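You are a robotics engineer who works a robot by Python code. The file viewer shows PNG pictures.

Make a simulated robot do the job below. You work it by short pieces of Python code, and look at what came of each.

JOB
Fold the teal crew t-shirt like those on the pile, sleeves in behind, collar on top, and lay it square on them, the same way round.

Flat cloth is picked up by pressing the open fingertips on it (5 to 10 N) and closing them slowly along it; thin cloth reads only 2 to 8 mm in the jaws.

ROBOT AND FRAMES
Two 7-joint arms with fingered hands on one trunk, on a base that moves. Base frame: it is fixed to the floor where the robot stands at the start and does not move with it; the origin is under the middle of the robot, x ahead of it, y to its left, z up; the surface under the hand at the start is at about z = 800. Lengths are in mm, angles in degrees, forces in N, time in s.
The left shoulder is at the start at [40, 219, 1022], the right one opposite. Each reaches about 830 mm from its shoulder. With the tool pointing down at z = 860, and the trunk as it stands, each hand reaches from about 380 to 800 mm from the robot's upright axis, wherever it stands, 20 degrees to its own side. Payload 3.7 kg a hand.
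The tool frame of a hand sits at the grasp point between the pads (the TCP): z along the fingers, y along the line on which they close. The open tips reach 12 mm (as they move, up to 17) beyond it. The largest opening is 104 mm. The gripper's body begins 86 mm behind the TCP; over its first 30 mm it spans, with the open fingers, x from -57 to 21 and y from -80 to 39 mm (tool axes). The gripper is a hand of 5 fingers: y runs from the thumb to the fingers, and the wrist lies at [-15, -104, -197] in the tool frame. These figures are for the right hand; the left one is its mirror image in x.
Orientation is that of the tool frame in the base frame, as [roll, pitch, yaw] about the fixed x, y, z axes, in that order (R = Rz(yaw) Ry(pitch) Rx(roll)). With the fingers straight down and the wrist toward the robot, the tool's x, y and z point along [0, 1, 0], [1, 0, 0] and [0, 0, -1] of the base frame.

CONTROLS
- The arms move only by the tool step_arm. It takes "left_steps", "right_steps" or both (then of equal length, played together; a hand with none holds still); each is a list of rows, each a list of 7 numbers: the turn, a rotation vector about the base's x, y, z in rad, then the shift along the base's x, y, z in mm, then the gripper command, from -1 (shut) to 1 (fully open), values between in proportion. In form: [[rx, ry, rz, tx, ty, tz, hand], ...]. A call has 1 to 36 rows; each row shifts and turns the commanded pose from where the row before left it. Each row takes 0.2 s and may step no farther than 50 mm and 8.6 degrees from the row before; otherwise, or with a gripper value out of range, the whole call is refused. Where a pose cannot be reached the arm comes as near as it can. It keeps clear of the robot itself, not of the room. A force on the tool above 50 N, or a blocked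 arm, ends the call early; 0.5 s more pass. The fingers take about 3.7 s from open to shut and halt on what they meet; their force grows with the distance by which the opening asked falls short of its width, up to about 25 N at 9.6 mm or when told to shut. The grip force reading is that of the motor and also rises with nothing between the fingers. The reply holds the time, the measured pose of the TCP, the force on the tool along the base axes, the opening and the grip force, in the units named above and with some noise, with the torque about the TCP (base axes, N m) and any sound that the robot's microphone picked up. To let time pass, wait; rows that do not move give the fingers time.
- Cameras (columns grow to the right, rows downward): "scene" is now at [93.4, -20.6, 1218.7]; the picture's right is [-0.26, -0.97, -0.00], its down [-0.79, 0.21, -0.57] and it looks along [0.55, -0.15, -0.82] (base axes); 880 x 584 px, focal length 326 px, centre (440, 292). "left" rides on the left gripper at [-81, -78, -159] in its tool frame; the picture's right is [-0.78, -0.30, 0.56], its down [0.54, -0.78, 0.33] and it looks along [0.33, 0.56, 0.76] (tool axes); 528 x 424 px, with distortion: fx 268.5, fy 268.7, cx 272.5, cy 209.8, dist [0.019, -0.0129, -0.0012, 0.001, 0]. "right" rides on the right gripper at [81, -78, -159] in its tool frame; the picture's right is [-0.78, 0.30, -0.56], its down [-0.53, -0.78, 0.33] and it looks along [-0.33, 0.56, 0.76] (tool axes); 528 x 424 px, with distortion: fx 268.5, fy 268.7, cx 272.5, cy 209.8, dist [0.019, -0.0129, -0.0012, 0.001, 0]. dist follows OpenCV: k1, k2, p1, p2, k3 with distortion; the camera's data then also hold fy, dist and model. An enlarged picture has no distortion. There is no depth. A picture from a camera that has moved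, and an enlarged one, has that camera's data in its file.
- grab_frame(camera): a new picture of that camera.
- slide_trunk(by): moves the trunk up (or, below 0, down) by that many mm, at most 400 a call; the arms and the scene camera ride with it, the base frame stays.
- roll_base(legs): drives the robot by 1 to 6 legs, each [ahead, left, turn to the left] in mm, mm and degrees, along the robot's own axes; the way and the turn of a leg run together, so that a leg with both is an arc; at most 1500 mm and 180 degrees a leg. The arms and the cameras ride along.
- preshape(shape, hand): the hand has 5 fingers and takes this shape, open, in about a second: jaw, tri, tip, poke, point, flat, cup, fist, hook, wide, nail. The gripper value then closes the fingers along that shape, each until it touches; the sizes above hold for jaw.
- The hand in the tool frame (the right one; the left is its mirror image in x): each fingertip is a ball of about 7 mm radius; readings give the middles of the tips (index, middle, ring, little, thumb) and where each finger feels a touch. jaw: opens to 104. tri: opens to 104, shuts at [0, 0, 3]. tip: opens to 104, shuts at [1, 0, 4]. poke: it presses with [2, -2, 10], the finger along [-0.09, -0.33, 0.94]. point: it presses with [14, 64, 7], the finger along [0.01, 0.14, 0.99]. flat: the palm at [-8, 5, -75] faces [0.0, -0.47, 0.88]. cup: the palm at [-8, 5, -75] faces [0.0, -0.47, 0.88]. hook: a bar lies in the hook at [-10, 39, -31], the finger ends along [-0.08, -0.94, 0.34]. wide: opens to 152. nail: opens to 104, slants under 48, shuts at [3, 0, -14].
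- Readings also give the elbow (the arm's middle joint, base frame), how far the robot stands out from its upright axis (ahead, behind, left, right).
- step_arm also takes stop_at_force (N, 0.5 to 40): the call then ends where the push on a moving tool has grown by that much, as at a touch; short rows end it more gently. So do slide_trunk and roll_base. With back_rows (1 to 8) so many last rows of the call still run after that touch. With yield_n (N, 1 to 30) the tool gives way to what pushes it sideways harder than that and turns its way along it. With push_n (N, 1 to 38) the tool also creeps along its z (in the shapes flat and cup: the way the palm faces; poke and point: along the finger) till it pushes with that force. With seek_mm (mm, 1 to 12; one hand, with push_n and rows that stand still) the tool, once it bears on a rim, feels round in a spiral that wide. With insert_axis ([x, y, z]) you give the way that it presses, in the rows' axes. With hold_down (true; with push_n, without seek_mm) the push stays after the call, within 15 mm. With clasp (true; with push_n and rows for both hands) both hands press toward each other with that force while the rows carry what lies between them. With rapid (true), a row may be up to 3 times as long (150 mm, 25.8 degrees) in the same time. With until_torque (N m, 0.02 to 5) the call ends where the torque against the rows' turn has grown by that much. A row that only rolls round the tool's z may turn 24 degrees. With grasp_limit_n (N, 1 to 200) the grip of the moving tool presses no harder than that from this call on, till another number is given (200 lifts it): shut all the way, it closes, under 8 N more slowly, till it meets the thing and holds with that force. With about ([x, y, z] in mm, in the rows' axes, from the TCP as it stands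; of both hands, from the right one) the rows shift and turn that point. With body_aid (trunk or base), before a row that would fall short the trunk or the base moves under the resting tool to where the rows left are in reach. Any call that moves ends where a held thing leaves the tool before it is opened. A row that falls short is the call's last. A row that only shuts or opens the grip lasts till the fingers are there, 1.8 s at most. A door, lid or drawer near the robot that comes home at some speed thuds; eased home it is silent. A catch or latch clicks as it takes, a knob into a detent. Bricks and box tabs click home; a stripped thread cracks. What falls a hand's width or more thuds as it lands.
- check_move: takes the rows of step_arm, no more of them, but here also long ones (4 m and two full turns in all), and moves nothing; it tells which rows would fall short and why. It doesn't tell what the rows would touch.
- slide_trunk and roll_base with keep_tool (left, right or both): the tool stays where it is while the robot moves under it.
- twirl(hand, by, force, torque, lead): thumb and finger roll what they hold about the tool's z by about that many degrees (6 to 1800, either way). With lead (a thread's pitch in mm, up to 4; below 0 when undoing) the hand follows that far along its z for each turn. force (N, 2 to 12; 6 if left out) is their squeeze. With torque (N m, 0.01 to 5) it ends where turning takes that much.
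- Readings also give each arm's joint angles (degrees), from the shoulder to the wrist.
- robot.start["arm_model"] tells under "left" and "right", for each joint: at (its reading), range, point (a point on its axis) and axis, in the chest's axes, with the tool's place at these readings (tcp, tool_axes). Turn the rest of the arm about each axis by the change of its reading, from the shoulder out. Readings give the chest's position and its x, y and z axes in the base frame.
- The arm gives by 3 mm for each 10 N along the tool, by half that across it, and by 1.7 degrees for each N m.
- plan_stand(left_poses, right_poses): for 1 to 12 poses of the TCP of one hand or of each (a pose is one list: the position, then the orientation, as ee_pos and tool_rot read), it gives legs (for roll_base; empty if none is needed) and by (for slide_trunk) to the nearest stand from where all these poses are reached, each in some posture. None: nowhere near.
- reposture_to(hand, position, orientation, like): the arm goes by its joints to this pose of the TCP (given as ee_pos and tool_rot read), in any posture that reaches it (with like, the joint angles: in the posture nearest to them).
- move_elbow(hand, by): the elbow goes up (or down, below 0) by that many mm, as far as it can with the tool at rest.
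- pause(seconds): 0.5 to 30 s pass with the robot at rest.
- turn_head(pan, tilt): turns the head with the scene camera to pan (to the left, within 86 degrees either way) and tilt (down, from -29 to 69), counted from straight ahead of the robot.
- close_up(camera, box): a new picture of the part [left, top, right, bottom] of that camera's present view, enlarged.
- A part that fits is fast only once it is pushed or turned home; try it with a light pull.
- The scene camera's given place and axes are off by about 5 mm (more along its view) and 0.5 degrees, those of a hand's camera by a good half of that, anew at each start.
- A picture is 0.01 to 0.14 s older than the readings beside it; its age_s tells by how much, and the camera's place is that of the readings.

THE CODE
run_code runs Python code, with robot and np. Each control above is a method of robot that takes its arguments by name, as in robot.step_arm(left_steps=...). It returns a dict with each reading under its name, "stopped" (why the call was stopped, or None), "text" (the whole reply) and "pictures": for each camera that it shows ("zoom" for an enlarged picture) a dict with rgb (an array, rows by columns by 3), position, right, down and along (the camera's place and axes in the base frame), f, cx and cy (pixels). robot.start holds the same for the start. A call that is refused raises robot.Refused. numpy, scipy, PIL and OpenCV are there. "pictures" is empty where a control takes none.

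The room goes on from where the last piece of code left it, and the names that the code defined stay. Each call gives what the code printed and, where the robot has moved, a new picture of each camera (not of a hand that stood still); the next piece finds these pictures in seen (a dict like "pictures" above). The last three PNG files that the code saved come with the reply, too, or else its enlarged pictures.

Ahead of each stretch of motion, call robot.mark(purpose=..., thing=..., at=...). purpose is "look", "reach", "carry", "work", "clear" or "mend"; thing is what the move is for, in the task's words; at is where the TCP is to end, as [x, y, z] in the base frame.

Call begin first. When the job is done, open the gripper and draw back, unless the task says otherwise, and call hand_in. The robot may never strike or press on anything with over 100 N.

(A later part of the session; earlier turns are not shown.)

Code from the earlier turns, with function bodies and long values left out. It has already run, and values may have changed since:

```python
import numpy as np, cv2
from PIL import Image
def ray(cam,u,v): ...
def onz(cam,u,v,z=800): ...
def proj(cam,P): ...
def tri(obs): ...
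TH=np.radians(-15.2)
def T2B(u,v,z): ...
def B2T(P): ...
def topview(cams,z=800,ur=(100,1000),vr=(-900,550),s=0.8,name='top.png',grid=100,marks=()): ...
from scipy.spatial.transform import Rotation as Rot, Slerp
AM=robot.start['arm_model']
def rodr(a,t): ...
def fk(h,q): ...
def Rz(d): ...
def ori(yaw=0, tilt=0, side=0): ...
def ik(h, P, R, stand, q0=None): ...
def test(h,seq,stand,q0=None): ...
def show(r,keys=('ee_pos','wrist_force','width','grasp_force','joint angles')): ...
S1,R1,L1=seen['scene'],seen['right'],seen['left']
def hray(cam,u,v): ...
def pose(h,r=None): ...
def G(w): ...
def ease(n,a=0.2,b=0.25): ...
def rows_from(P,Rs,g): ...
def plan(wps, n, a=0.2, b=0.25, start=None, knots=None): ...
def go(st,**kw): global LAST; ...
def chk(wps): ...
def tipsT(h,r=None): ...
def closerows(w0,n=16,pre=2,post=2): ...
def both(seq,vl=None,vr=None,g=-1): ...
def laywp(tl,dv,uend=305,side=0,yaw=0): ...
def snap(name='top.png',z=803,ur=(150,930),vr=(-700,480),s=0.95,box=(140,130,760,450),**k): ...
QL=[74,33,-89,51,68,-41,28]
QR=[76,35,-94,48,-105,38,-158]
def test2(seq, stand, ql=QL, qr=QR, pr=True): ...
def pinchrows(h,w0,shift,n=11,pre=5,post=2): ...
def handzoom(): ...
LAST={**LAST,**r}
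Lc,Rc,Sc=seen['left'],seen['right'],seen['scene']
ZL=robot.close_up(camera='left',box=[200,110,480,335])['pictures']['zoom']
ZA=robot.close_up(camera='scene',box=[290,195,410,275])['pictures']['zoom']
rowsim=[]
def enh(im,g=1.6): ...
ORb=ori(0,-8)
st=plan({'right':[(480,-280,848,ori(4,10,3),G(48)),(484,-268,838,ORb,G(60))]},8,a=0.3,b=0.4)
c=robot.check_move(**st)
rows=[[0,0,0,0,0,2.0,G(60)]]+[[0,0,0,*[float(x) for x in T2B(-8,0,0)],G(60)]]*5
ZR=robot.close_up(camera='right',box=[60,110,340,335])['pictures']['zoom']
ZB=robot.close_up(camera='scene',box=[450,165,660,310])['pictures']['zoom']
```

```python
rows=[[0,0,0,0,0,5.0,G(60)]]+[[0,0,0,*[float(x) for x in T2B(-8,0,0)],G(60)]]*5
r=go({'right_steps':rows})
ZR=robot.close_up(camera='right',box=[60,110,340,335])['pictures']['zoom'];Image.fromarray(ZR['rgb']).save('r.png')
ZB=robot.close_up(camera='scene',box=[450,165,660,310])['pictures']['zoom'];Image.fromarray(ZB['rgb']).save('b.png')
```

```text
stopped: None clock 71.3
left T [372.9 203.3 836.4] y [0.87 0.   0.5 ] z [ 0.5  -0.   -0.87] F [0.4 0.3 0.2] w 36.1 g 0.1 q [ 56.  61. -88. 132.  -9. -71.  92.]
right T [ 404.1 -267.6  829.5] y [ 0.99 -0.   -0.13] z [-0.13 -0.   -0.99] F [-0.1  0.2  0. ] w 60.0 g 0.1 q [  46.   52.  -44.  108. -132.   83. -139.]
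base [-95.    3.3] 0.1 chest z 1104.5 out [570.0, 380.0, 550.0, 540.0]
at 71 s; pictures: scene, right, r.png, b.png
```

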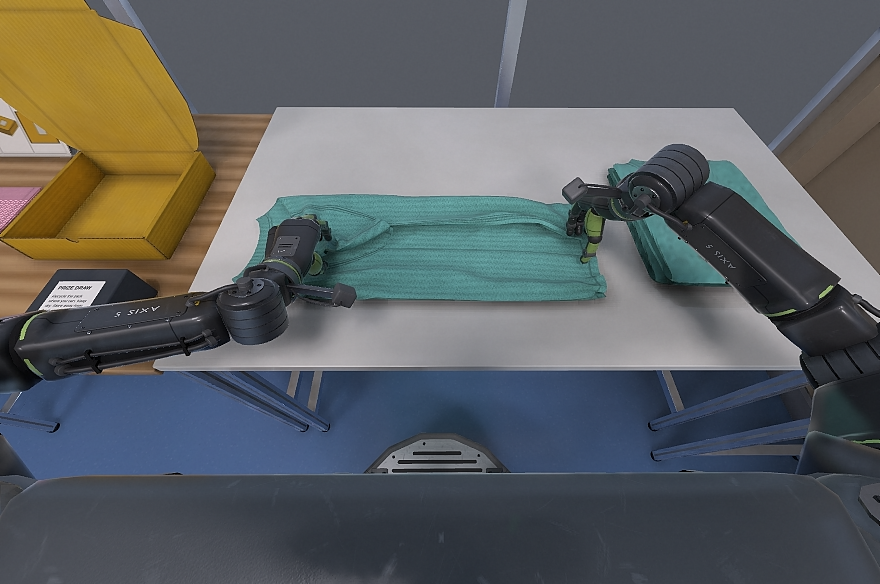

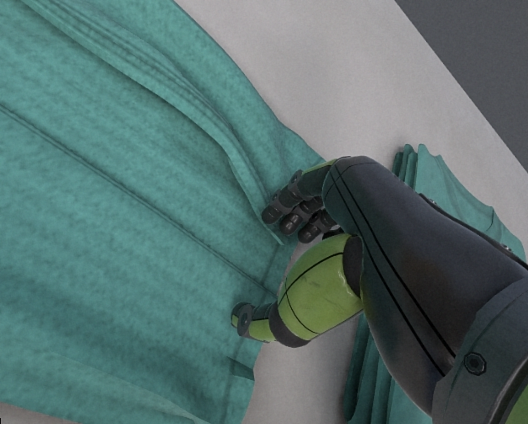

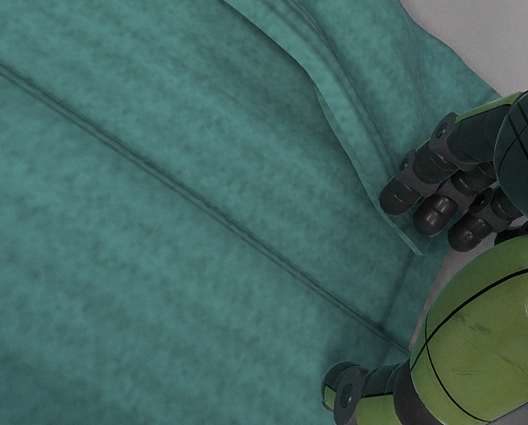

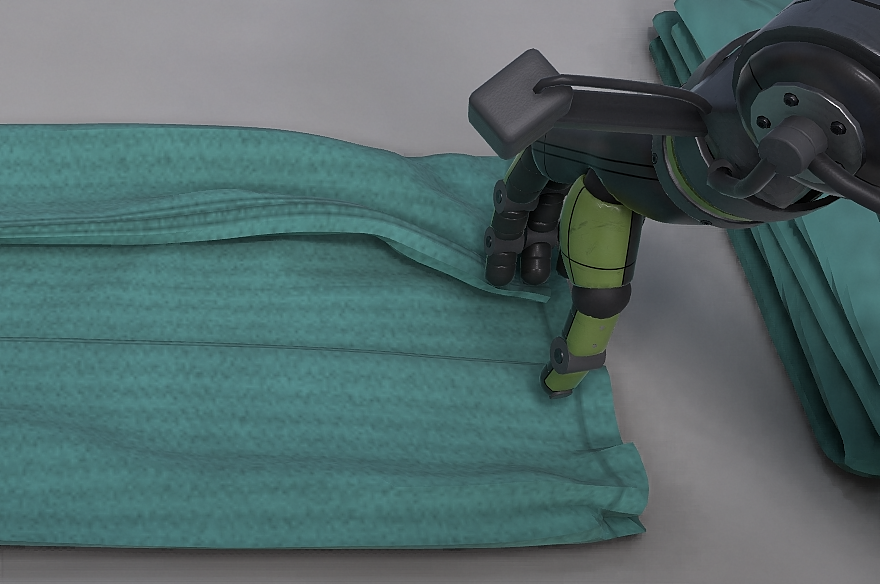

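```python
robot.mark(purpose='mend',thing='turned-back sleeve end of the t-shirt',at=list(T2B(345,117,828)))
OLb=ori(20,-8)
st=plan({'left':[(385,192,852,ori(6,18),G(45)),(420,162,850,ori(17,-3),G(60)),(425,160,828,OLb,G(60))]},12,a=0.25,b=0.35)
st['left_steps']+=[[0,0,0,*[float(x) for x in T2B(-7.5,-4,0)],G(60)]]*10
c=robot.check_move(**st);print(c['text'].split('fingertips')[0])
if 'every row' in c['text']:
    r=go(st)
    print(np.round(tipsT('left'),1))
    ZL=robot.close_up(camera='left',box=[180,90,480,335])['pictures']['zoom'];Image.fromarray(ZL['rgb']).save('l.png')
    ZA=robot.close_up(camera='scene',box=[225,170,445,315])['pictures']['zoom'];Image.fromarray(ZA['rgb']).save('a.png')
```

```text
every row is in reach
left 
stopped: None clock 76.3
left T [349.7 119.4 827.7] y [ 0.93  0.34 -0.14] z [-0.14 -0.05 -0.99] F [0.2 0.4 0.2] w 58.2 g 0.1 q [  68.   36.  -77.  117.   44. -100.   93.]
right T [ 404.4 -267.9  829.3] y [ 0.99  0.   -0.13] z [-0.13 -0.   -0.99] F [-0.2  0.   0.1] w 60.0 g 0.0 q [  46.   52.  -44.  108. -132.   83. -139.]
base [-95.    3.3] 0.1 chest z 1104.7 out [570.0, 380.0, 460.0, 540.0]
[[385.  125.8 818.7]
 [380.2 141.8 817.6]
 [375.5 158.9 821.6]
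 [373.7 174.2 834.2]
 [314.1 105.9 830.1]]
at 76 s; pictures: scene, left, l.png, a.png
```

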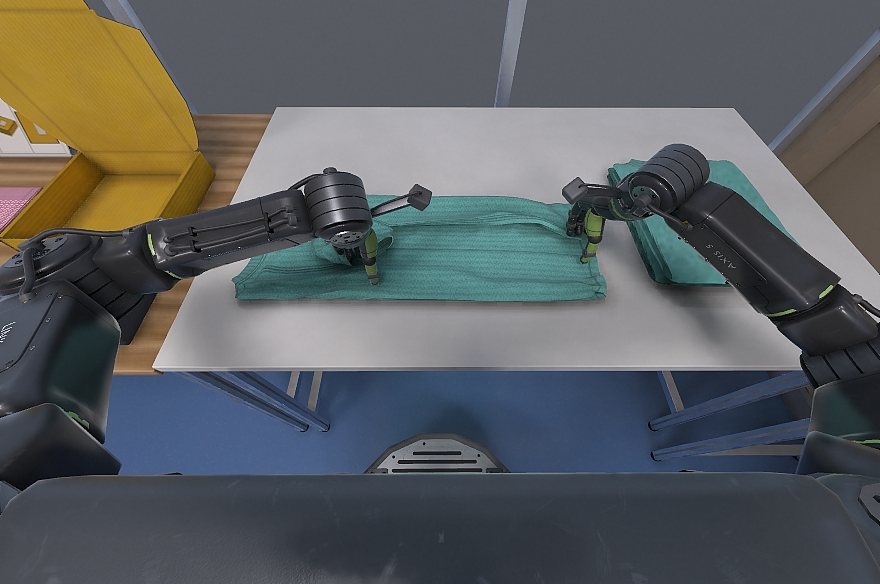

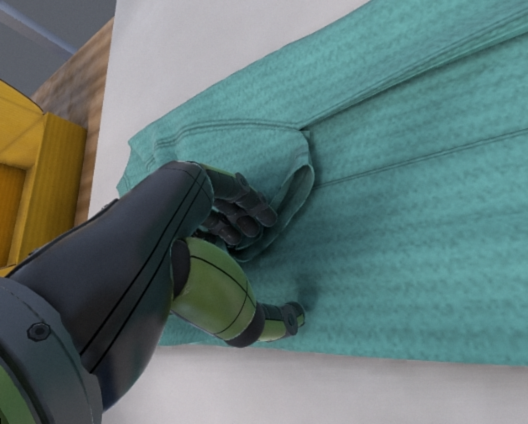

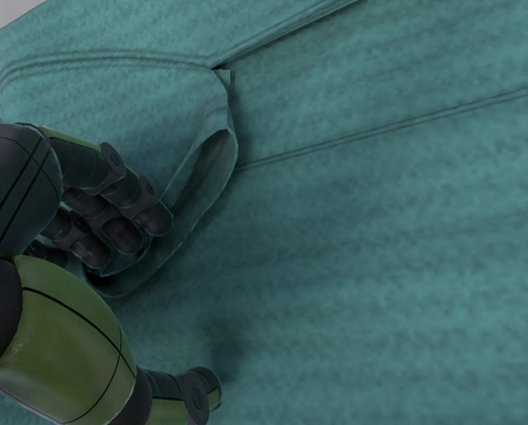

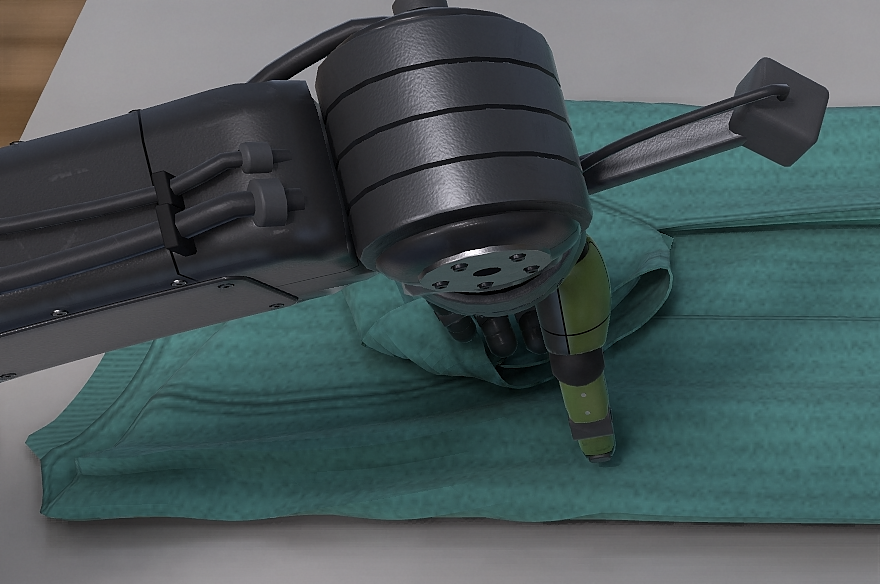

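```python
Sc=seen['scene']
for p in [(652,427),(655,457),(304,429),(325,429),(52,430),(440,433),(367,470),(508,470)]:
    print(p,[B2T(onz(Sc,*p,h)).round()[:2] for h in (0,200)])
for cam,p in [(Sc,(775,145)),(Sc,(876,45)),(S1,(775,185)),(S1,(876,76))]:
    o,d=hray(cam,*p);print('corner strip',(o+d*(1056-o[0])/d[0]).round(),o.round(),d.round(3))
QLn=LAST['left_joint angles'];QRn=LAST['right_joint angles']
def margin(h,q):
    rg=np.array(AM[h]['range']);m=np.minimum(q-rg[:,0],rg[:,1]-q);return m.min(),int(m.argmin())+1
def evalseq(seq,stand,ql=QL,qr=QR):
    res=[]
    for a,b in seq:
        ql,e,ea,jl=ik('left',T2B(*a[:3]),ori(*a[3:]),stand,ql)
        qr,e2,ea2,jr=ik('right',T2B(*b[:3]),ori(*b[3:]),stand,qr)
        res.append('%.0f/%.0f'%(e+3*ea,e2+3*ea2))
    return ' '.join(res)
up=[((510,-270,812,-85,0),(312,-270,815,-85,0)),((520,-120,960,-75,5),(310,-120,960,-65,5)),((525,35,1110,-70,10),(310,35,1110,-50,10))]
dn=[up[-1],((525,180,970,-75,15),(310,180,970,-60,10)),((525,325,830,-80,15),(310,325,830,-65,10)),((508,60,822,-88,0),(332,60,822,-80,0)),((508,150,1190,-70,30),(332,150,1190,-55,30))]
for H in (-25,-35):
    for v0 in (0,80,160):
        print('up',H,v0,evalseq(up,(-95,v0,H,1105)))
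    for v0 in (300,380,460):
        print('dn',H,v0,evalseq(dn,(-110,v0,H,1105)))
```

```text
(652, 427) [array([ 215., -790.]), array([ 181., -668.])]
(655, 457) [array([ 115., -766.]), array([  97., -648.])]
(304, 429) [array([204., 507.]), array([172., 428.])]
(325, 429) [array([204., 428.]), array([172., 362.])]
(52, 430) [array([ 197., 1442.]), array([ 166., 1220.])]
(440, 433) [array([192.,   1.]), array([162.,   0.])]
(367, 470) [array([ 71., 256.]), array([ 59., 216.])]
(508, 470) [array([  72., -238.]), array([  61., -201.])]
corner strip [ 1056. -1187.] [-4. -1.] [ 0.667 -0.745]
corner strip [ 1056. -1202.] [-4. -1.] [ 0.662 -0.75 ]
corner strip [ 1056. -1216.] [94. -1.] [ 0.621 -0.784]
corner strip [ 1056. -1172.] [94. -1.] [ 0.635 -0.772]
up -25 0 0/0 0/0 0/42
up -25 80 39/0 0/0 0/0
up -25 160 93/0 0/0 0/0
dn -25 300 0/0 0/0 0/78 0/0 0/0
dn -25 380 29/0 70/0 89/12 33/0 0/0
dn -25 460 79/0 0/0 0/0 84/0 0/0
up -35 0 0/0 0/0 0/77
up -35 80 2/0 0/0 0/14
up -35 160 56/0 0/0 0/0
dn -35 300 0/0 0/0 0/120 0/0 0/0
dn -35 380 0/0 0/0 0/54 0/0 0/0
dn -35 460 43/0 70/0 105/0 46/0 0/0
at 76 s; pictures: none, as the robot has not moved
```

```python
def evalseq(seq,stand,ql=QL,qr=QR):
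    res=[]
    for a,b in seq:
        best=None
        for q0 in (ql,[75,40,-80,75,85,-55,0]):
            o=ik('left',T2B(*a[:3]),ori(*a[3:]),stand,q0)
            if best is None or o[1]+3*o[2]<best[1]+3*best[2]-1: best=o
        ql,e,ea,_=best
        qr,e2,ea2,jr=ik('right',T2B(*b[:3]),ori(*b[3:]),stand,qr)
        res.append('%.0f(j4 %.0f)/%.0f(%d,j%d)'%(e+3*ea,ql[3],e2+3*ea2,*margin('right',qr)))
    return '  '.join(res)
up=[((497,-268,812,-75,0),(322,-268,815,-75,0)),((497,-120,960,-70,5),(322,-120,960,-58,5)),((497,35,1110,-65,10),(322,35,1110,-40,10))]
dn=[up[-1],((497,180,970,-68,15),(322,180,970,-42,8)),((497,320,830,-70,15),(322,320,830,-45,5)),((505,62,822,-85,0),(332,62,822,-85,0)),((505,130,1190,-65,30),(332,130,1190,-55,30))]
for H in (-22,-28):
    for v0 in (3,40):
        print('up',H,v0,evalseq(up,(-95,v0,H,1105)))
    for u0,v0 in ((-100,270),(-110,310)):
        print('dn',H,u0,v0,evalseq(dn,(u0,v0,H,1105)))
pl=[((720,-430,1200,-6,40),(720,-605,1200,6,40)),((520,-430,1020,-6,33),(520,-605,1020,6,33)),((325,-430,860,-6,28),(325,-605,860,6,28))]
for stn in [(-95,-250,-28,1105),(-95,-330,-22,1105),(-95,-330,-10,1105),(-95,-400,-10,1105)]:
    print('place',stn,evalseq(pl,stn))
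```

```text
up -22 3 0(j4 38)/0(7,j6)  0(j4 82)/0(3,j6)  0(j4 88)/11(3,j2)
up -22 40 2(j4 9)/0(10,j6)  0(j4 76)/0(3,j6)  0(j4 87)/0(3,j6)
dn -22 -100 270 0(j4 57)/0(13,j6)  0(j4 91)/0(11,j6)  0(j4 91)/38(3,j2)  0(j4 45)/0(3,j6)  0(j4 81)/0(3,j6)
dn -22 -110 310 0(j4 42)/0(15,j6)  0(j4 84)/0(11,j6)  0(j4 88)/4(3,j6)  0(j4 19)/0(3,j6)  0(j4 73)/0(3,j6)
up -28 3 0(j4 51)/0(10,j6)  0(j4 88)/0(3,j6)  0(j4 93)/34(3,j2)
up -28 40 0(j4 38)/0(12,j6)  0(j4 84)/0(3,j6)  0(j4 93)/3(3,j2)
dn -28 -100 270 0(j4 66)/0(17,j6)  0(j4 97)/0(14,j2)  0(j4 96)/65(3,j2)  0(j4 57)/0(3,j6)  0(j4 87)/0(3,j6)
dn -28 -110 310 0(j4 54)/0(19,j6)  0(j4 91)/0(15,j6)  0(j4 94)/32(3,j2)  0(j4 41)/0(3,j6)  0(j4 80)/0(3,j6)
place (-95, -250, -28, 1105) 0(j4 31)/129(3,j7)  0(j4 98)/0(22,j7)  0(j4 116)/0(9,j5)
place (-95, -330, -22, 1105) 0(j4 43)/86(3,j7)  0(j4 107)/0(26,j5)  0(j4 127)/0(3,j5)
place (-95, -330, -10, 1105) 16(j4 8)/43(3,j7)  0(j4 95)/0(22,j5)  0(j4 120)/0(3,j5)
place (-95, -400, -10, 1105) 0(j4 30)/30(3,j7)  0(j4 105)/0(15,j5)  0(j4 131)/24(3,j5)
at 76 s; pictures: none, as the robot has not moved
```

```python
robot.mark(purpose='look',thing='room beside the table')
r=robot.turn_head(pan=-80,tilt=45);SR=robot.grab_frame(camera='scene')['pictures']['scene'];Image.fromarray(SR['rgb']).save('right_room.png')
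r=robot.turn_head(pan=80,tilt=45);SL=robot.grab_frame(camera='scene')['pictures']['scene'];Image.fromarray(SL['rgb']).save('left_room.png')
LAST={**LAST,**r}
```

```text
at 81 s; pictures: scene, right_room.png, left_room.png
```

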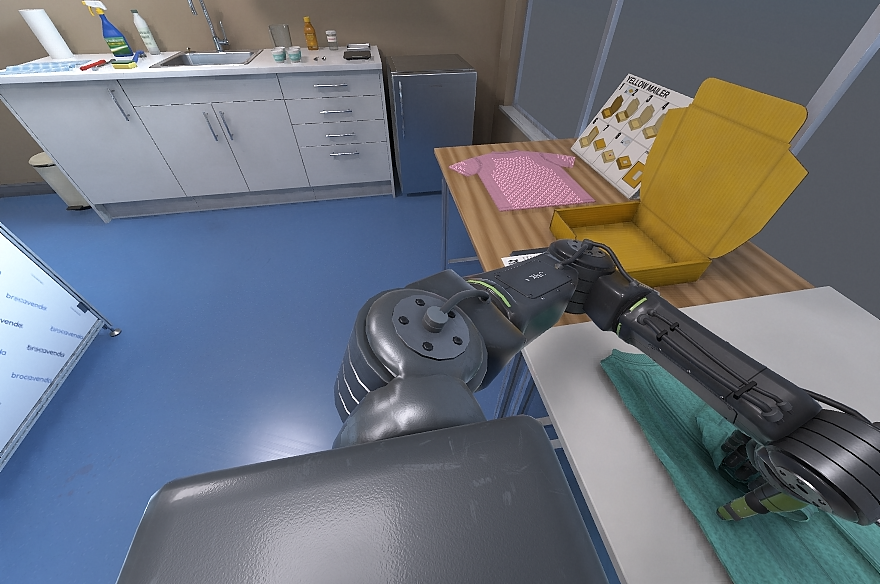

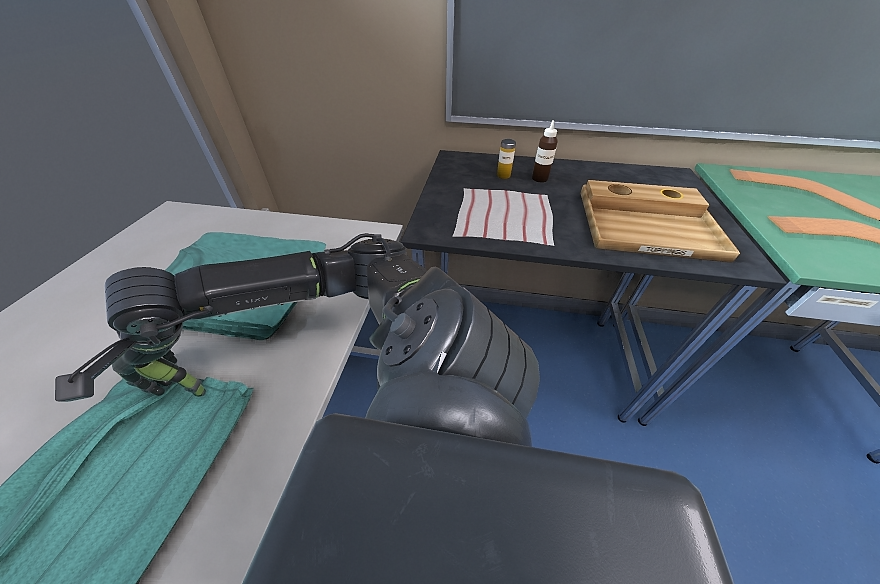

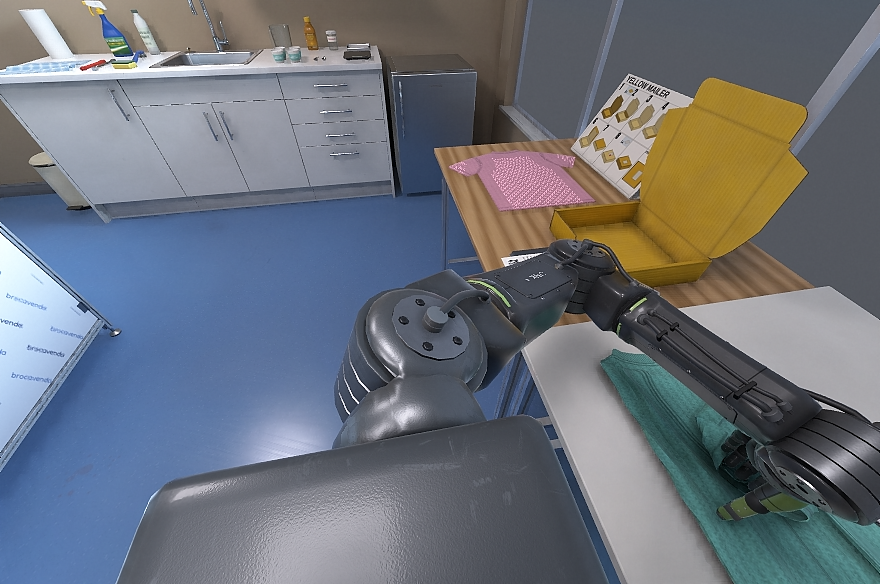

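```python
for p in [(401,240),(785,280),(441,151),(505,177),(541,180)]: print('side table',p,B2T(onz(SR,*p,800)).round())
for p in [(624,418),(644,422)]: print('legs',B2T(onz(SR,*p,0)).round())
for p in [(113,333),(0,470)]: print('banner',B2T(onz(SL,*p,0)).round())
print('lid',[B2T(onz(SL,*p,800)).round() for p in [(552,235),(640,284),(705,280)]])
QRm=[76,35,-90,60,70,-45,28]
pl=[((720,-430,1200,-6,30),(720,-605,1200,6,30)),((620,-430,1110,-6,30),(620,-605,1110,6,30)),((520,-430,1020,-6,30),(520,-605,1020,6,30)),((420,-430,930,-6,28),(420,-605,930,6,28)),((325,-430,860,-6,28),(325,-605,860,6,28))]
for stn in [(-95,-250,-25,1105),(-95,-300,-15,1105),(-80,-330,-10,1150),(-80,-340,0,1150)]:
    print(stn);print('  now  ',evalseq(pl,stn));print('  other',evalseq(pl,stn,qr=QRm))
for H in (-25,):
    print('up other',evalseq(up,(-95,30,H,1105),qr=[83,4,-98,87,57,-100,120]))
    print('dn other',evalseq(dn,(-110,310,H,1105),qr=[100,-10,-98,87,80,-100,110]))
```

```text
side table (401, 240) [ 166. -762.  800.]
side table (785, 280) [-752. -771.  800.]
side table (441, 151) [  163. -1358.   800.]
side table (505, 177) [  -92. -1179.   800.]
side table (541, 180) [ -213. -1179.   800.]
legs [-706. -788.    0.]
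legs [-782. -785.    0.]
banner [-1523.  1376.     0.]
banner [-1600.   743.     0.]
lid [array([363., 751., 800.]), array([482., 535., 800.]), array([638., 521., 800.])]
(-95, -250, -25, 1105)
  now   24(j4 8)/140(3,j7)  0(j4 66)/42(3,j7)  0(j4 94)/0(20,j7)  0(j4 108)/0(26,j5)  0(j4 114)/0(5,j5)
  other 24(j4 8)/128(5,j4)  0(j4 66)/12(5,j4)  0(j4 94)/94(3,j4)  0(j4 108)/179(3,j4)  0(j4 114)/244(3,j4)
(-95, -300, -15, 1105)
  now   36(j4 8)/92(3,j7)  0(j4 63)/0(4,j7)  0(j4 93)/0(34,j5)  0(j4 109)/0(13,j5)  0(j4 117)/0(3,j5)
  other 36(j4 8)/81(5,j4)  0(j4 63)/0(42,j2)  0(j4 93)/0(55,j4)  0(j4 109)/0(31,j4)  0(j4 117)/0(16,j4)
(-80, -330, -10, 1150)
  now   16(j4 8)/44(3,j7)  0(j4 70)/0(31,j7)  0(j4 97)/0(18,j5)  0(j4 111)/0(3,j5)  0(j4 117)/0(3,j5)
  other 16(j4 8)/31(5,j4)  0(j4 70)/0(54,j2)  0(j4 97)/0(43,j4)  0(j4 111)/0(24,j4)  0(j4 117)/0(13,j4)
(-80, -340, 0, 1150)
  now   49(j4 9)/12(3,j7)  0(j4 57)/0(38,j7)  0(j4 88)/0(14,j5)  0(j4 105)/0(3,j5)  0(j4 113)/0(3,j5)
  other 49(j4 9)/0(23,j4)  0(j4 57)/0(62,j4)  0(j4 88)/0(34,j4)  0(j4 105)/0(16,j4)  0(j4 113)/0(6,j4)
up other 0(j4 34)/0(12,j6)  0(j4 82)/0(3,j6)  0(j4 90)/0(3,j2)
dn other 0(j4 48)/0(18,j6)  0(j4 88)/0(14,j6)  0(j4 91)/18(3,j2)  0(j4 32)/0(3,j6)  0(j4 77)/0(3,j6)
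at 81 s; pictures: none, as the robot has not moved
```

```python
def plseq(sd=7,yw=8,t0=55):
    return [((u,-430,zz_,-yw,t,-sd),(u,-605,zz_,yw,t,sd)) for u,zz_,t in [(710,1185,t0),(620,1105,t0-10),(520,1020,35),(420,930,30),(325,860,28)]]
for stn in [(-60,-340,-10,1105),(-80,-350,-8,1150),(-50,-350,-12,1150),(-50,-350,-15,1150)]:
    for t0 in (55,):
        print(stn,t0);print('  now  ',evalseq(plseq(t0=t0),stn));print('  other',evalseq(plseq(t0=t0),stn,qr=QRm))
```

```text
(-60, -340, -10, 1105) 55
  now   0(j4 60)/0(27,j7)  0(j4 87)/0(22,j5)  0(j4 107)/0(21,j5)  0(j4 121)/0(8,j5)  0(j4 128)/0(3,j5)
  other 0(j4 60)/0(45,j2)  0(j4 87)/0(61,j4)  0(j4 107)/0(37,j4)  0(j4 121)/0(19,j4)  0(j4 128)/0(6,j4)
(-80, -350, -8, 1150) 55
  now   0(j4 53)/0(25,j5)  0(j4 82)/0(16,j5)  0(j4 102)/0(14,j5)  0(j4 116)/0(3,j5)  0(j4 122)/0(3,j5)
  other 0(j4 53)/0(44,j2)  0(j4 82)/0(59,j2)  0(j4 102)/0(40,j4)  0(j4 116)/0(23,j4)  0(j4 122)/0(12,j4)
(-50, -350, -12, 1150) 55
  now   0(j4 70)/0(19,j5)  0(j4 94)/0(15,j5)  0(j4 112)/0(14,j5)  0(j4 123)/0(3,j5)  0(j4 127)/0(3,j5)
  other 0(j4 70)/0(42,j2)  0(j4 94)/0(57,j2)  0(j4 112)/0(37,j4)  0(j4 123)/0(20,j4)  0(j4 127)/0(10,j4)
(-50, -350, -15, 1150) 55
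  now   0(j4 75)/0(24,j5)  0(j4 97)/0(16,j5)  0(j4 114)/0(15,j5)  0(j4 125)/0(3,j5)  0(j4 129)/0(3,j5)
  other 0(j4 75)/0(37,j2)  0(j4 97)/0(53,j2)  0(j4 114)/0(39,j4)  0(j4 125)/0(22,j4)  0(j4 129)/0(12,j4)
at 81 s; pictures: none, as the robot has not moved
```

```python
r=robot.turn_head(pan=12,tilt=56);LAST={**LAST,**r}
robot.mark(purpose='reach',thing='hem of the t-shirt',at=list(T2B(497,-268,815)))
st=plan({'left':[(322,118,830,OLb,G(60)),(312,114,850,ori(15,-6),G(60)),(370,85,915,ori(-10,0),G(52)),(500,15,935,ori(-42,0),G(44))],
         'right':[(403,-268,838,ORb,G(60)),(398,-268,855,ori(-5,-6),G(58)),(370,-270,885,ori(-20,-2),G(52)),(335,-275,895,ori(-45,0),G(44))]},15,a=0.3,b=0.25)
c=robot.check_move(**st);print(c['text'].split('fingertips')[0])
if 'every row' in c['text']:
    r=go(st)
    S,ZS=snap(box=(240,110,760,400))
```

```text
every row is in reach
left 
stopped: None clock 87.1
left T [499.9  15.6 934.9] y [ 0.74 -0.67  0.01] z [ 0.01 -0.   -1.  ] F [0.1 0.3 0.2] w 43.9 g 0.1 q [ 82.  21. -71.  77.  71. -67.  12.]
right T [ 335.6 -275.   895.8] y [ 0.7  -0.71 -0.  ] z [ 0.  0. -1.] F [ 0.1 -0.3 -0.2] w 44.4 g 0.0 q [  63.   55.  -61.  128. -136.  116.  -80.]
base [-95.    3.3] 0.1 chest z 1103.8 out [670.0, 380.0, 390.0, 540.0]
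at 87 s; pictures: scene, right, left, top.png
```

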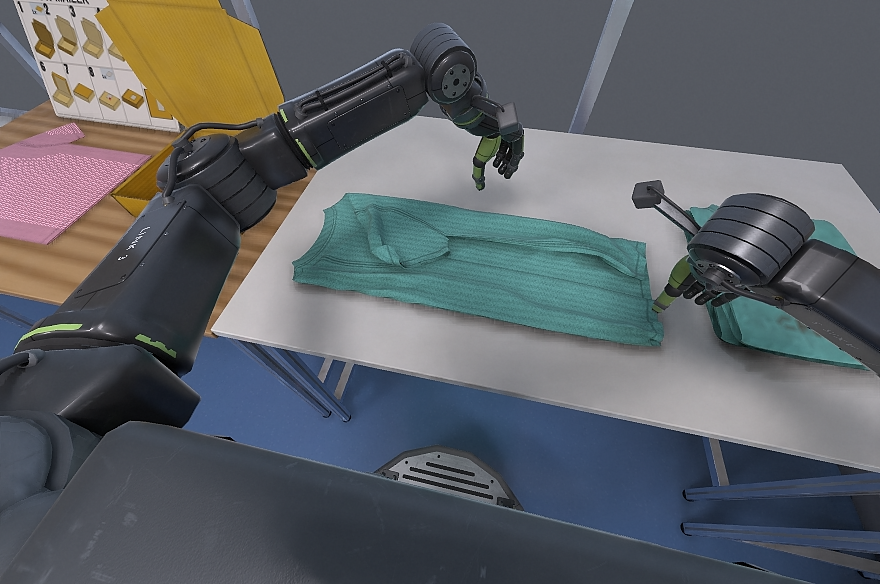

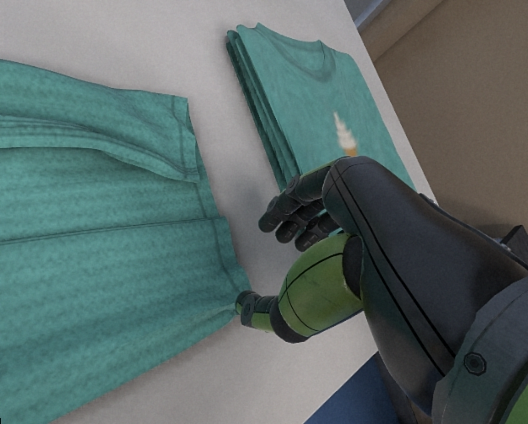

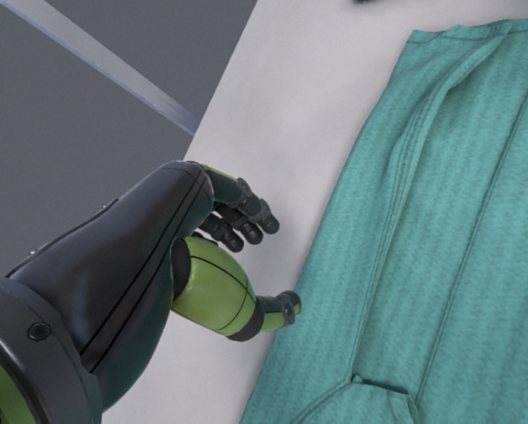

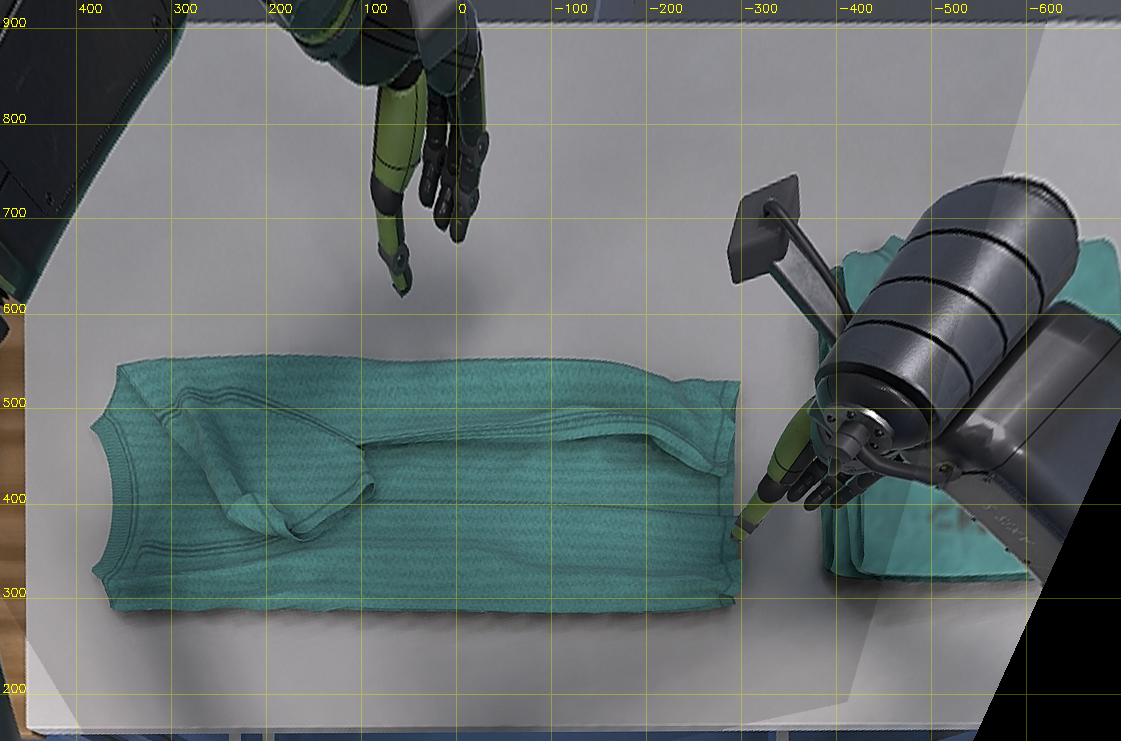

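```python
ZA=robot.close_up(camera='scene',box=[285,180,475,306])['pictures']['zoom'];Image.fromarray(ZA['rgb']).save('a.png')
ZB=robot.close_up(camera='scene',box=[500,215,710,355])['pictures']['zoom'];Image.fromarray(ZB['rgb']).save('b.png')
a=topview([seen['right']],z=804,ur=(250,600),vr=(-400,-100),s=1.8,name=None,grid=50)
b_=topview([seen['left']],z=804,ur=(250,600),vr=(-400,-100),s=1.8,name=None,grid=50)
Image.fromarray(np.hstack([b_,a])).save('h.png')
RP=seen['right']
```

```text
at 87 s; pictures: a.png, b.png, h.png
```

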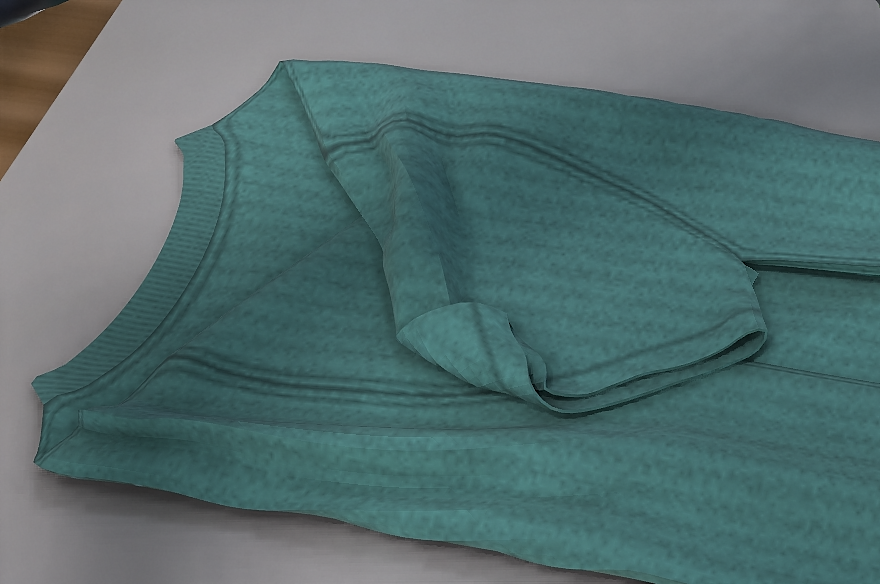

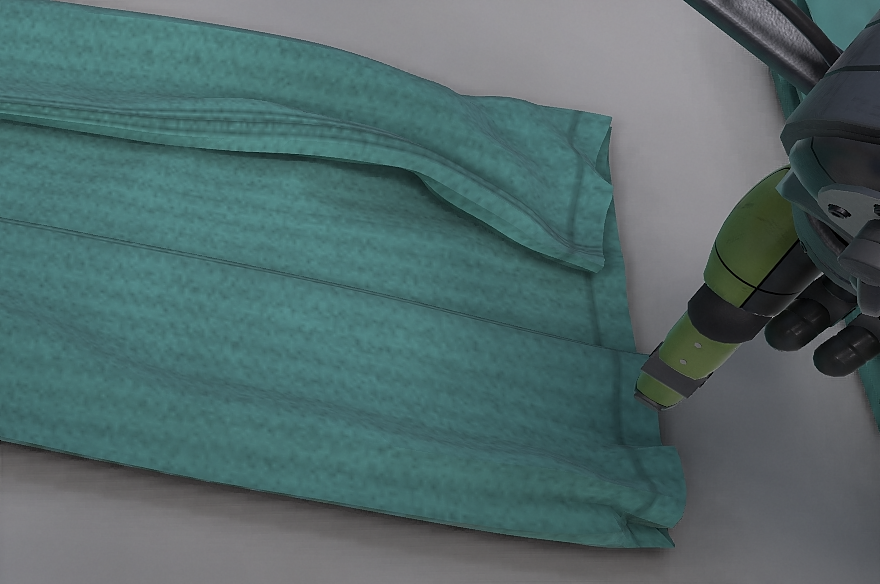

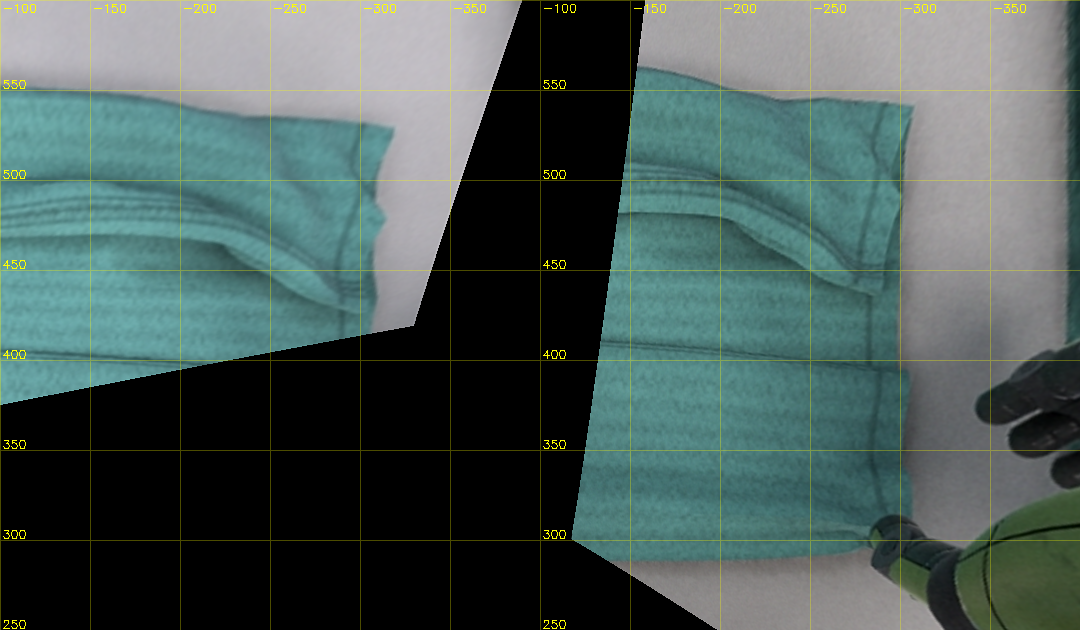

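```python
r=robot.roll_base(legs=[[-4,22,-24]],keep_tool='both');LAST={**LAST,**r};show(LAST)
wp={'left':[(500,-180,905,ori(-56,0),G(42)),(494,-273,858,ori(-62,0),G(40))],
    'right':[(326,-272,878,ori(-56,0),G(42)),(322,-270,860,ori(-62,0),G(40))]}
st=plan(wp,11,a=0.25,b=0.35)
c=robot.check_move(**st);print(c['text'].split('fingertips')[0])
```

```text
stopped: None clock 91.0
left T [499.5  16.1 934.5] y [ 0.74 -0.67  0.  ] z [ 0. -0. -1.] F [0.3 0.1 0. ] w 43.9 g 0.1 q [ 77.  55. -67. 102.  68. -70.  28.]
right T [ 335.4 -274.   895.8] y [ 0.7  -0.71 -0.  ] z [-0. -0. -1.] F [-0.2 -0.1 -0.3] w 44.4 g 0.0 q [  73.   26.  -71.  106. -141.  106.  -94.]
base [-96.7  22.3] -23.8 chest z 1104.4 out [620.0, 380.0, 540.0, 410.0]
every row is in reach
left
at 91 s; pictures: scene
```

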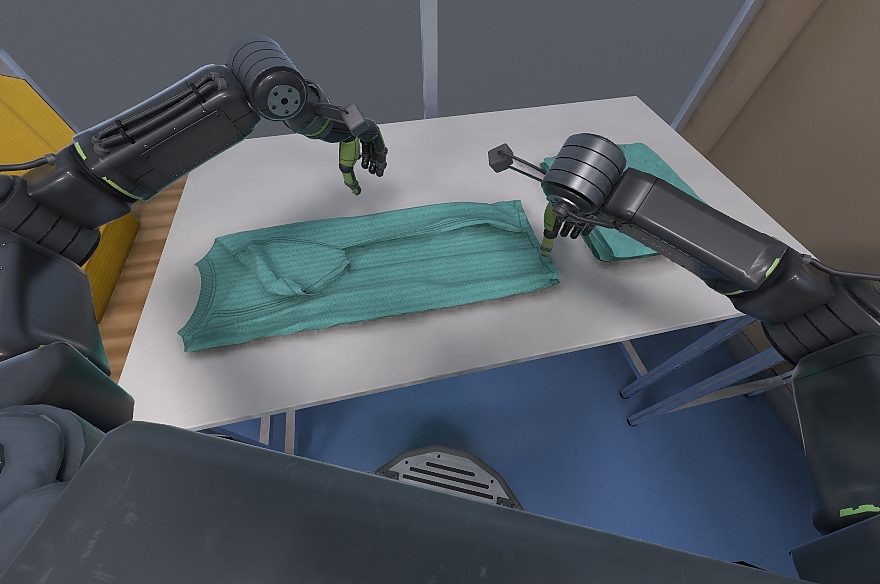

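```python
def spheres(h,p,R):
    s=1 if h=='right' else -1
    L=[((81,-78,-165),28),((55,-72,-160),12),((30,-66,-155),14),((-15,-104,-197),62),((-15,-66,-146),42),((-15,-25,-110),42),((-15,10,-80),42),((-15,25,-40),38),((0,-40,-60),22),((0,0,0),25)]
    return np.array([p+R@np.array([c[0]*s,c[1],c[2]]) for c,_ in L]),np.array([x for _,x in L])
def clear(pl,Rl,pr,Rr):
    a,ra=spheres('left',pl,Rl);b,rb=spheres('right',pr,Rr)
    D=np.linalg.norm(a[:,None]-b[None],axis=2)-ra[:,None]-rb[None];return D.min(),np.unravel_index(D.argmin(),D.shape)
def pathclear(st):
    P={h:pose(h) for h in ('left','right')};out=[]
    n=len(next(iter(st.values())))
    for i in range(n):
        for h in P:
            if h+'_steps' in st:
                r_=np.array(st[h+'_steps'][i]);P[h]=(P[h][0]+r_[3:6],Rot.from_rotvec(r_[:3]).as_matrix()@P[h][1])
        out.append(round(clear(*P['left'],*P['right'])[0]))
    return out
print(pathclear(st))
wp={'left':[(535,-160,925,ori(-56,0),G(42)),(520,-262,885,ori(-60,0),G(40)),(496,-273,858,ori(-60,0),G(40))],
    'right':[(324,-272,872,ori(-50,0),G(42)),(322,-270,862,ori(-56,0),G(40)),(322,-270,860,ori(-58,0),G(40))]}
st=plan(wp,12,a=0.25,b=0.35);print(pathclear(st))
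c=robot.check_move(**st);print(c['text'].split('fingertips')[0])
```

```text
[118, 100, 71, 41, 14, -4, -8, 2, 15, 17, 16]
[120, 108, 90, 72, 58, 49, 43, 44, 46, 42, 27, 23]
every row is in reach
left
at 91 s; pictures: scene
```

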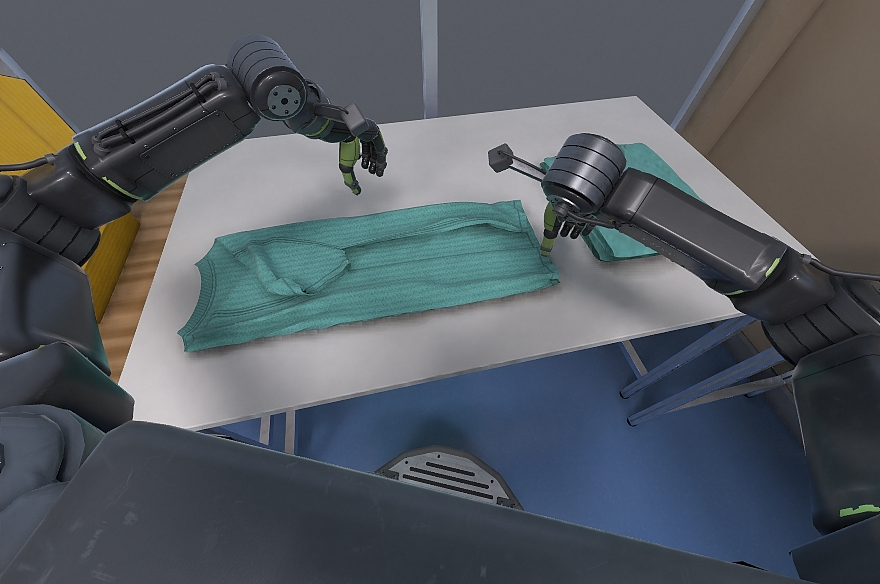

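```python
def stand_now():
    b=LAST['robot x, y, heading'];t=B2T([b[0],b[1],0]);return (t[0],t[1],b[2]-np.degrees(TH),LAST['chest position'][2])
def armsph(h,js,stand):
    Rc=Rz(np.degrees(TH)+stand[2]);pc=T2B(stand[0],stand[1],stand[3]);e,w=js[3],js[5]
    return np.array([pc+Rc@(e+(w-e)*t) for t in np.linspace(0,1,7)]),np.array([60,55,50,48,45,42,45.])
def pathclear(st,stand=None):
    stand=stand or stand_now()
    P={h:pose(h) for h in ('left','right')};q={h:LAST[h+'_joint angles'] for h in P};out=[]
    n=len(next(iter(st.values())))
    for i in range(n):
        Sx={}
        for h in P:
            if h+'_steps' in st:
                r_=np.array(st[h+'_steps'][i]);P[h]=(P[h][0]+r_[3:6],Rot.from_rotvec(r_[:3]).as_matrix()@P[h][1])
            q[h],e,ea,js=ik(h,*P[h],stand,q[h])
            a,ra=spheres(h,*P[h]);b,rb=armsph(h,js,stand);Sx[h]=(np.vstack([a,b]),np.r_[ra,rb])
        (a,ra),(b,rb)=Sx['left'],Sx['right']
        D=np.linalg.norm(a[:,None]-b[None],axis=2)-ra[:,None]-rb[None];out.append((round(D.min()),)+tuple(int(x) for x in np.unravel_index(D.argmin(),D.shape)))
    return out
pc_=pathclear(st);print(pc_)
if min(x[0] for x in pc_)>10:
    r=go(st)
    Lc=robot.grab_frame(camera='left')['pictures']['left'];Rc=robot.grab_frame(camera='right')['pictures']['right']
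    a=topview([Lc],z=806,ur=(250,600),vr=(-400,-100),s=1.8,name=None,grid=50,marks=tipsT('left'))
    b_=topview([Rc],z=806,ur=(250,600),vr=(-400,-100),s=1.8,name=None,grid=50,marks=tipsT('right'))
    Image.fromarray(np.hstack([a,b_])).save('h.png')
```

```text
[(120, 0, 0), (108, 0, 0), (90, 0, 0), (72, 0, 0), (58, 0, 0), (49, 0, 0), (43, 0, 0), (44, 0, 0), (46, 0, 0), (35, 14, 0), (26, 14, 0), (23, 15, 0)]
stopped: None clock 94.4
left T [ 496.3 -274.2  858.8] y [ 0.5  -0.86  0.  ] z [ 0.  0. -1.] F [ 0.1  0.2 -0.2] w 40.5 g 0.0 q [ 78.   4. -74.  49.  67. -56.   8.]
right T [ 321.1 -270.8  859.6] y [ 0.53 -0.85  0.  ] z [ 0.  0. -1.] F [ 0.   0.  -0.1] w 40.7 g 0.1 q [  84.   25.  -92.  106. -131.  102.  -69.]
base [-96.7  22.2] -23.8 chest z 1104.9 out [730.0, 380.0, 300.0, 400.0]
at 94 s; pictures: scene, right, left, h.png
```

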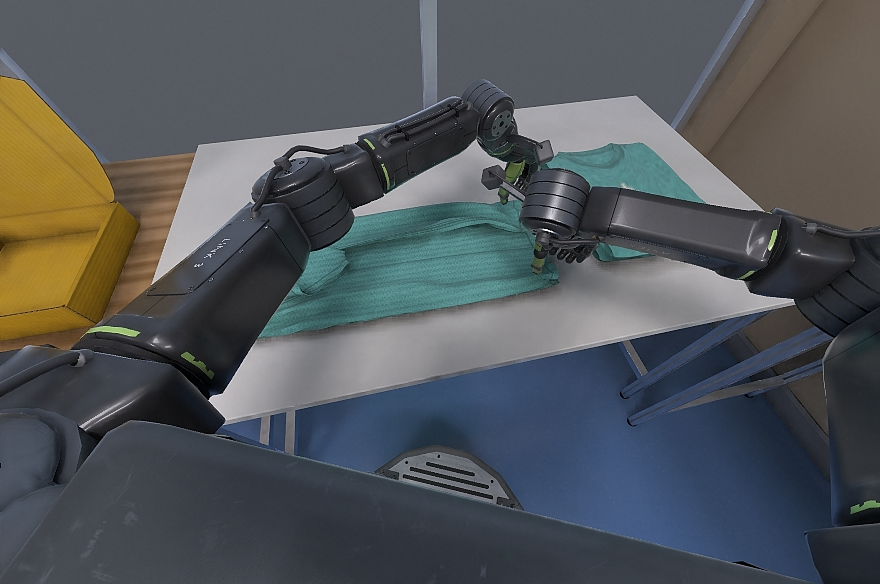

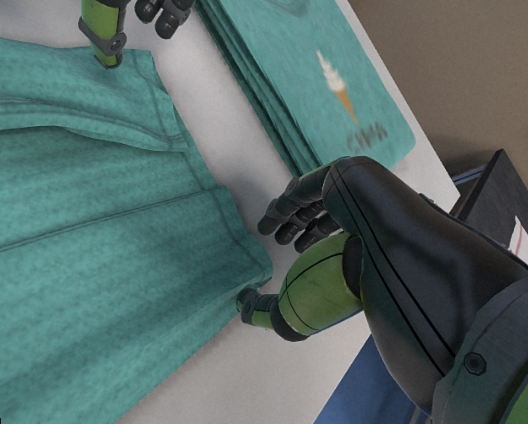

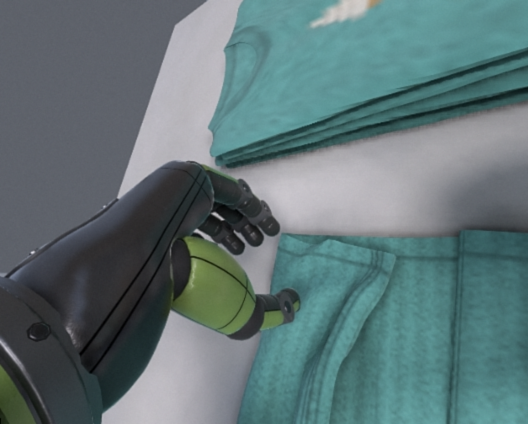

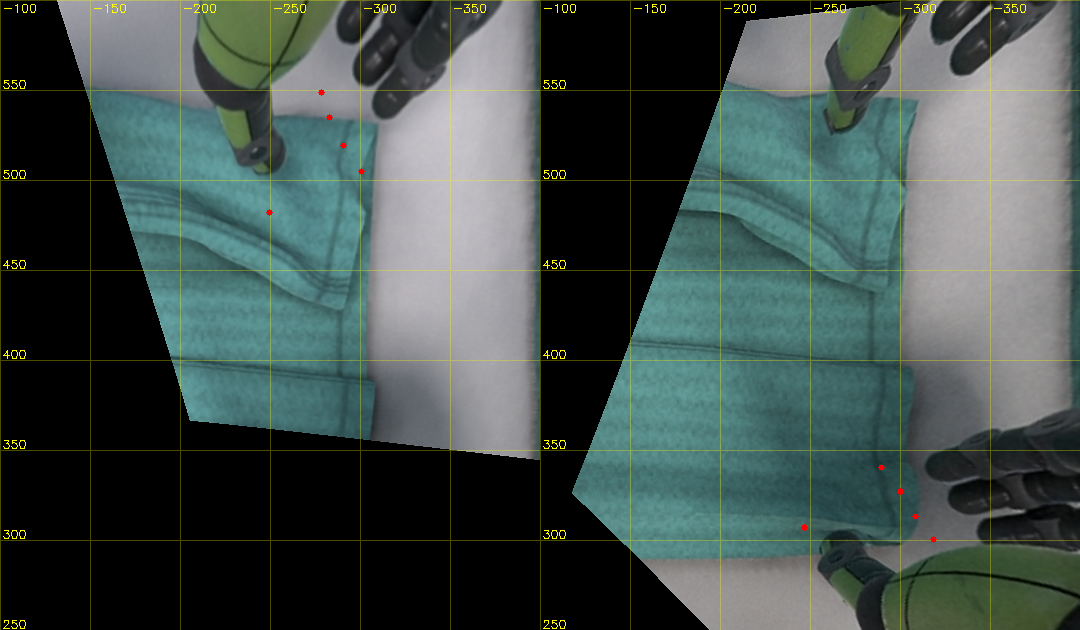

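```python
st=plan({'left':[(496,-272,835,ori(-60,0),G(40)),(496,-272,820,ori(-60,0),G(40))],'right':[(325,-270,837,ori(-58,0),G(40)),(325,-270,823,ori(-58,0),G(40))]},5,a=0.2,b=0.5)
r=go(st)
robot.mark(purpose='work',thing='hem of the t-shirt',at=list(T2B(490,-262,814)))
r=go({h+'_steps':pinchrows(h,40,-12,pre=7) for h in ('left','right')},push_n=7)
print(r['left_fingertips'],r['right_fingertips'])
handzoom()
```

```text
stopped: None clock 96.0
left T [ 495.5 -271.8  820.2] y [ 0.5  -0.87  0.  ] z [ 0.  0. -1.] F [0.2 0.1 0.1] w 40.5 g 0.0 q [ 75.   4. -74.  47.  66. -53.   6.]
right T [ 324.8 -270.   823.5] y [ 0.53 -0.85  0.  ] z [ 0.  0. -1.] F [-0.2 -0.1  0.2] w 40.7 g 0.2 q [  81.   24.  -94.  103. -134.   99.  -67.]
base [-96.7  22.2] -23.8 chest z 1104.9 out [730.0, 380.0, 300.0, 400.0]
stopped: None clock 100.5
left T [ 488.8 -262.8  812.7] y [ 0.5  -0.87  0.01] z [-0.   -0.01 -1.  ] F [ 2.  -0.7  7.6] w 5.5 g 25.2 q [ 73.   7. -74.  51.  64. -53.   8.]
right T [ 320.1 -260.9  817.3] y [ 0.53 -0.85  0.01] z [ 0. -0. -1.] F [ 0.1 -1.5  7.4] w 9.2 g 24.6 q [  80.   23.  -95.  104. -135.   99.  -66.]
base [-96.7  22.3] -23.8 chest z 1104.8 out [710.0, 380.0, 310.0, 390.0]
[[-8.0, 9.6, 3.9], [10.9, 10.2, 2.8], [27.6, 5.9, 0.8], [41.9, 7.0, -12.7], [-1.5, -4.4, 0.8]] [[4.6, 11.0, 3.1], [-10.4, 11.9, 3.0], [-27.3, 7.8, 0.3], [-44.2, 8.9, -11.5], [2.5, -4.6, 0.4]]
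at 101 s; pictures: scene, right, left, h.png
```

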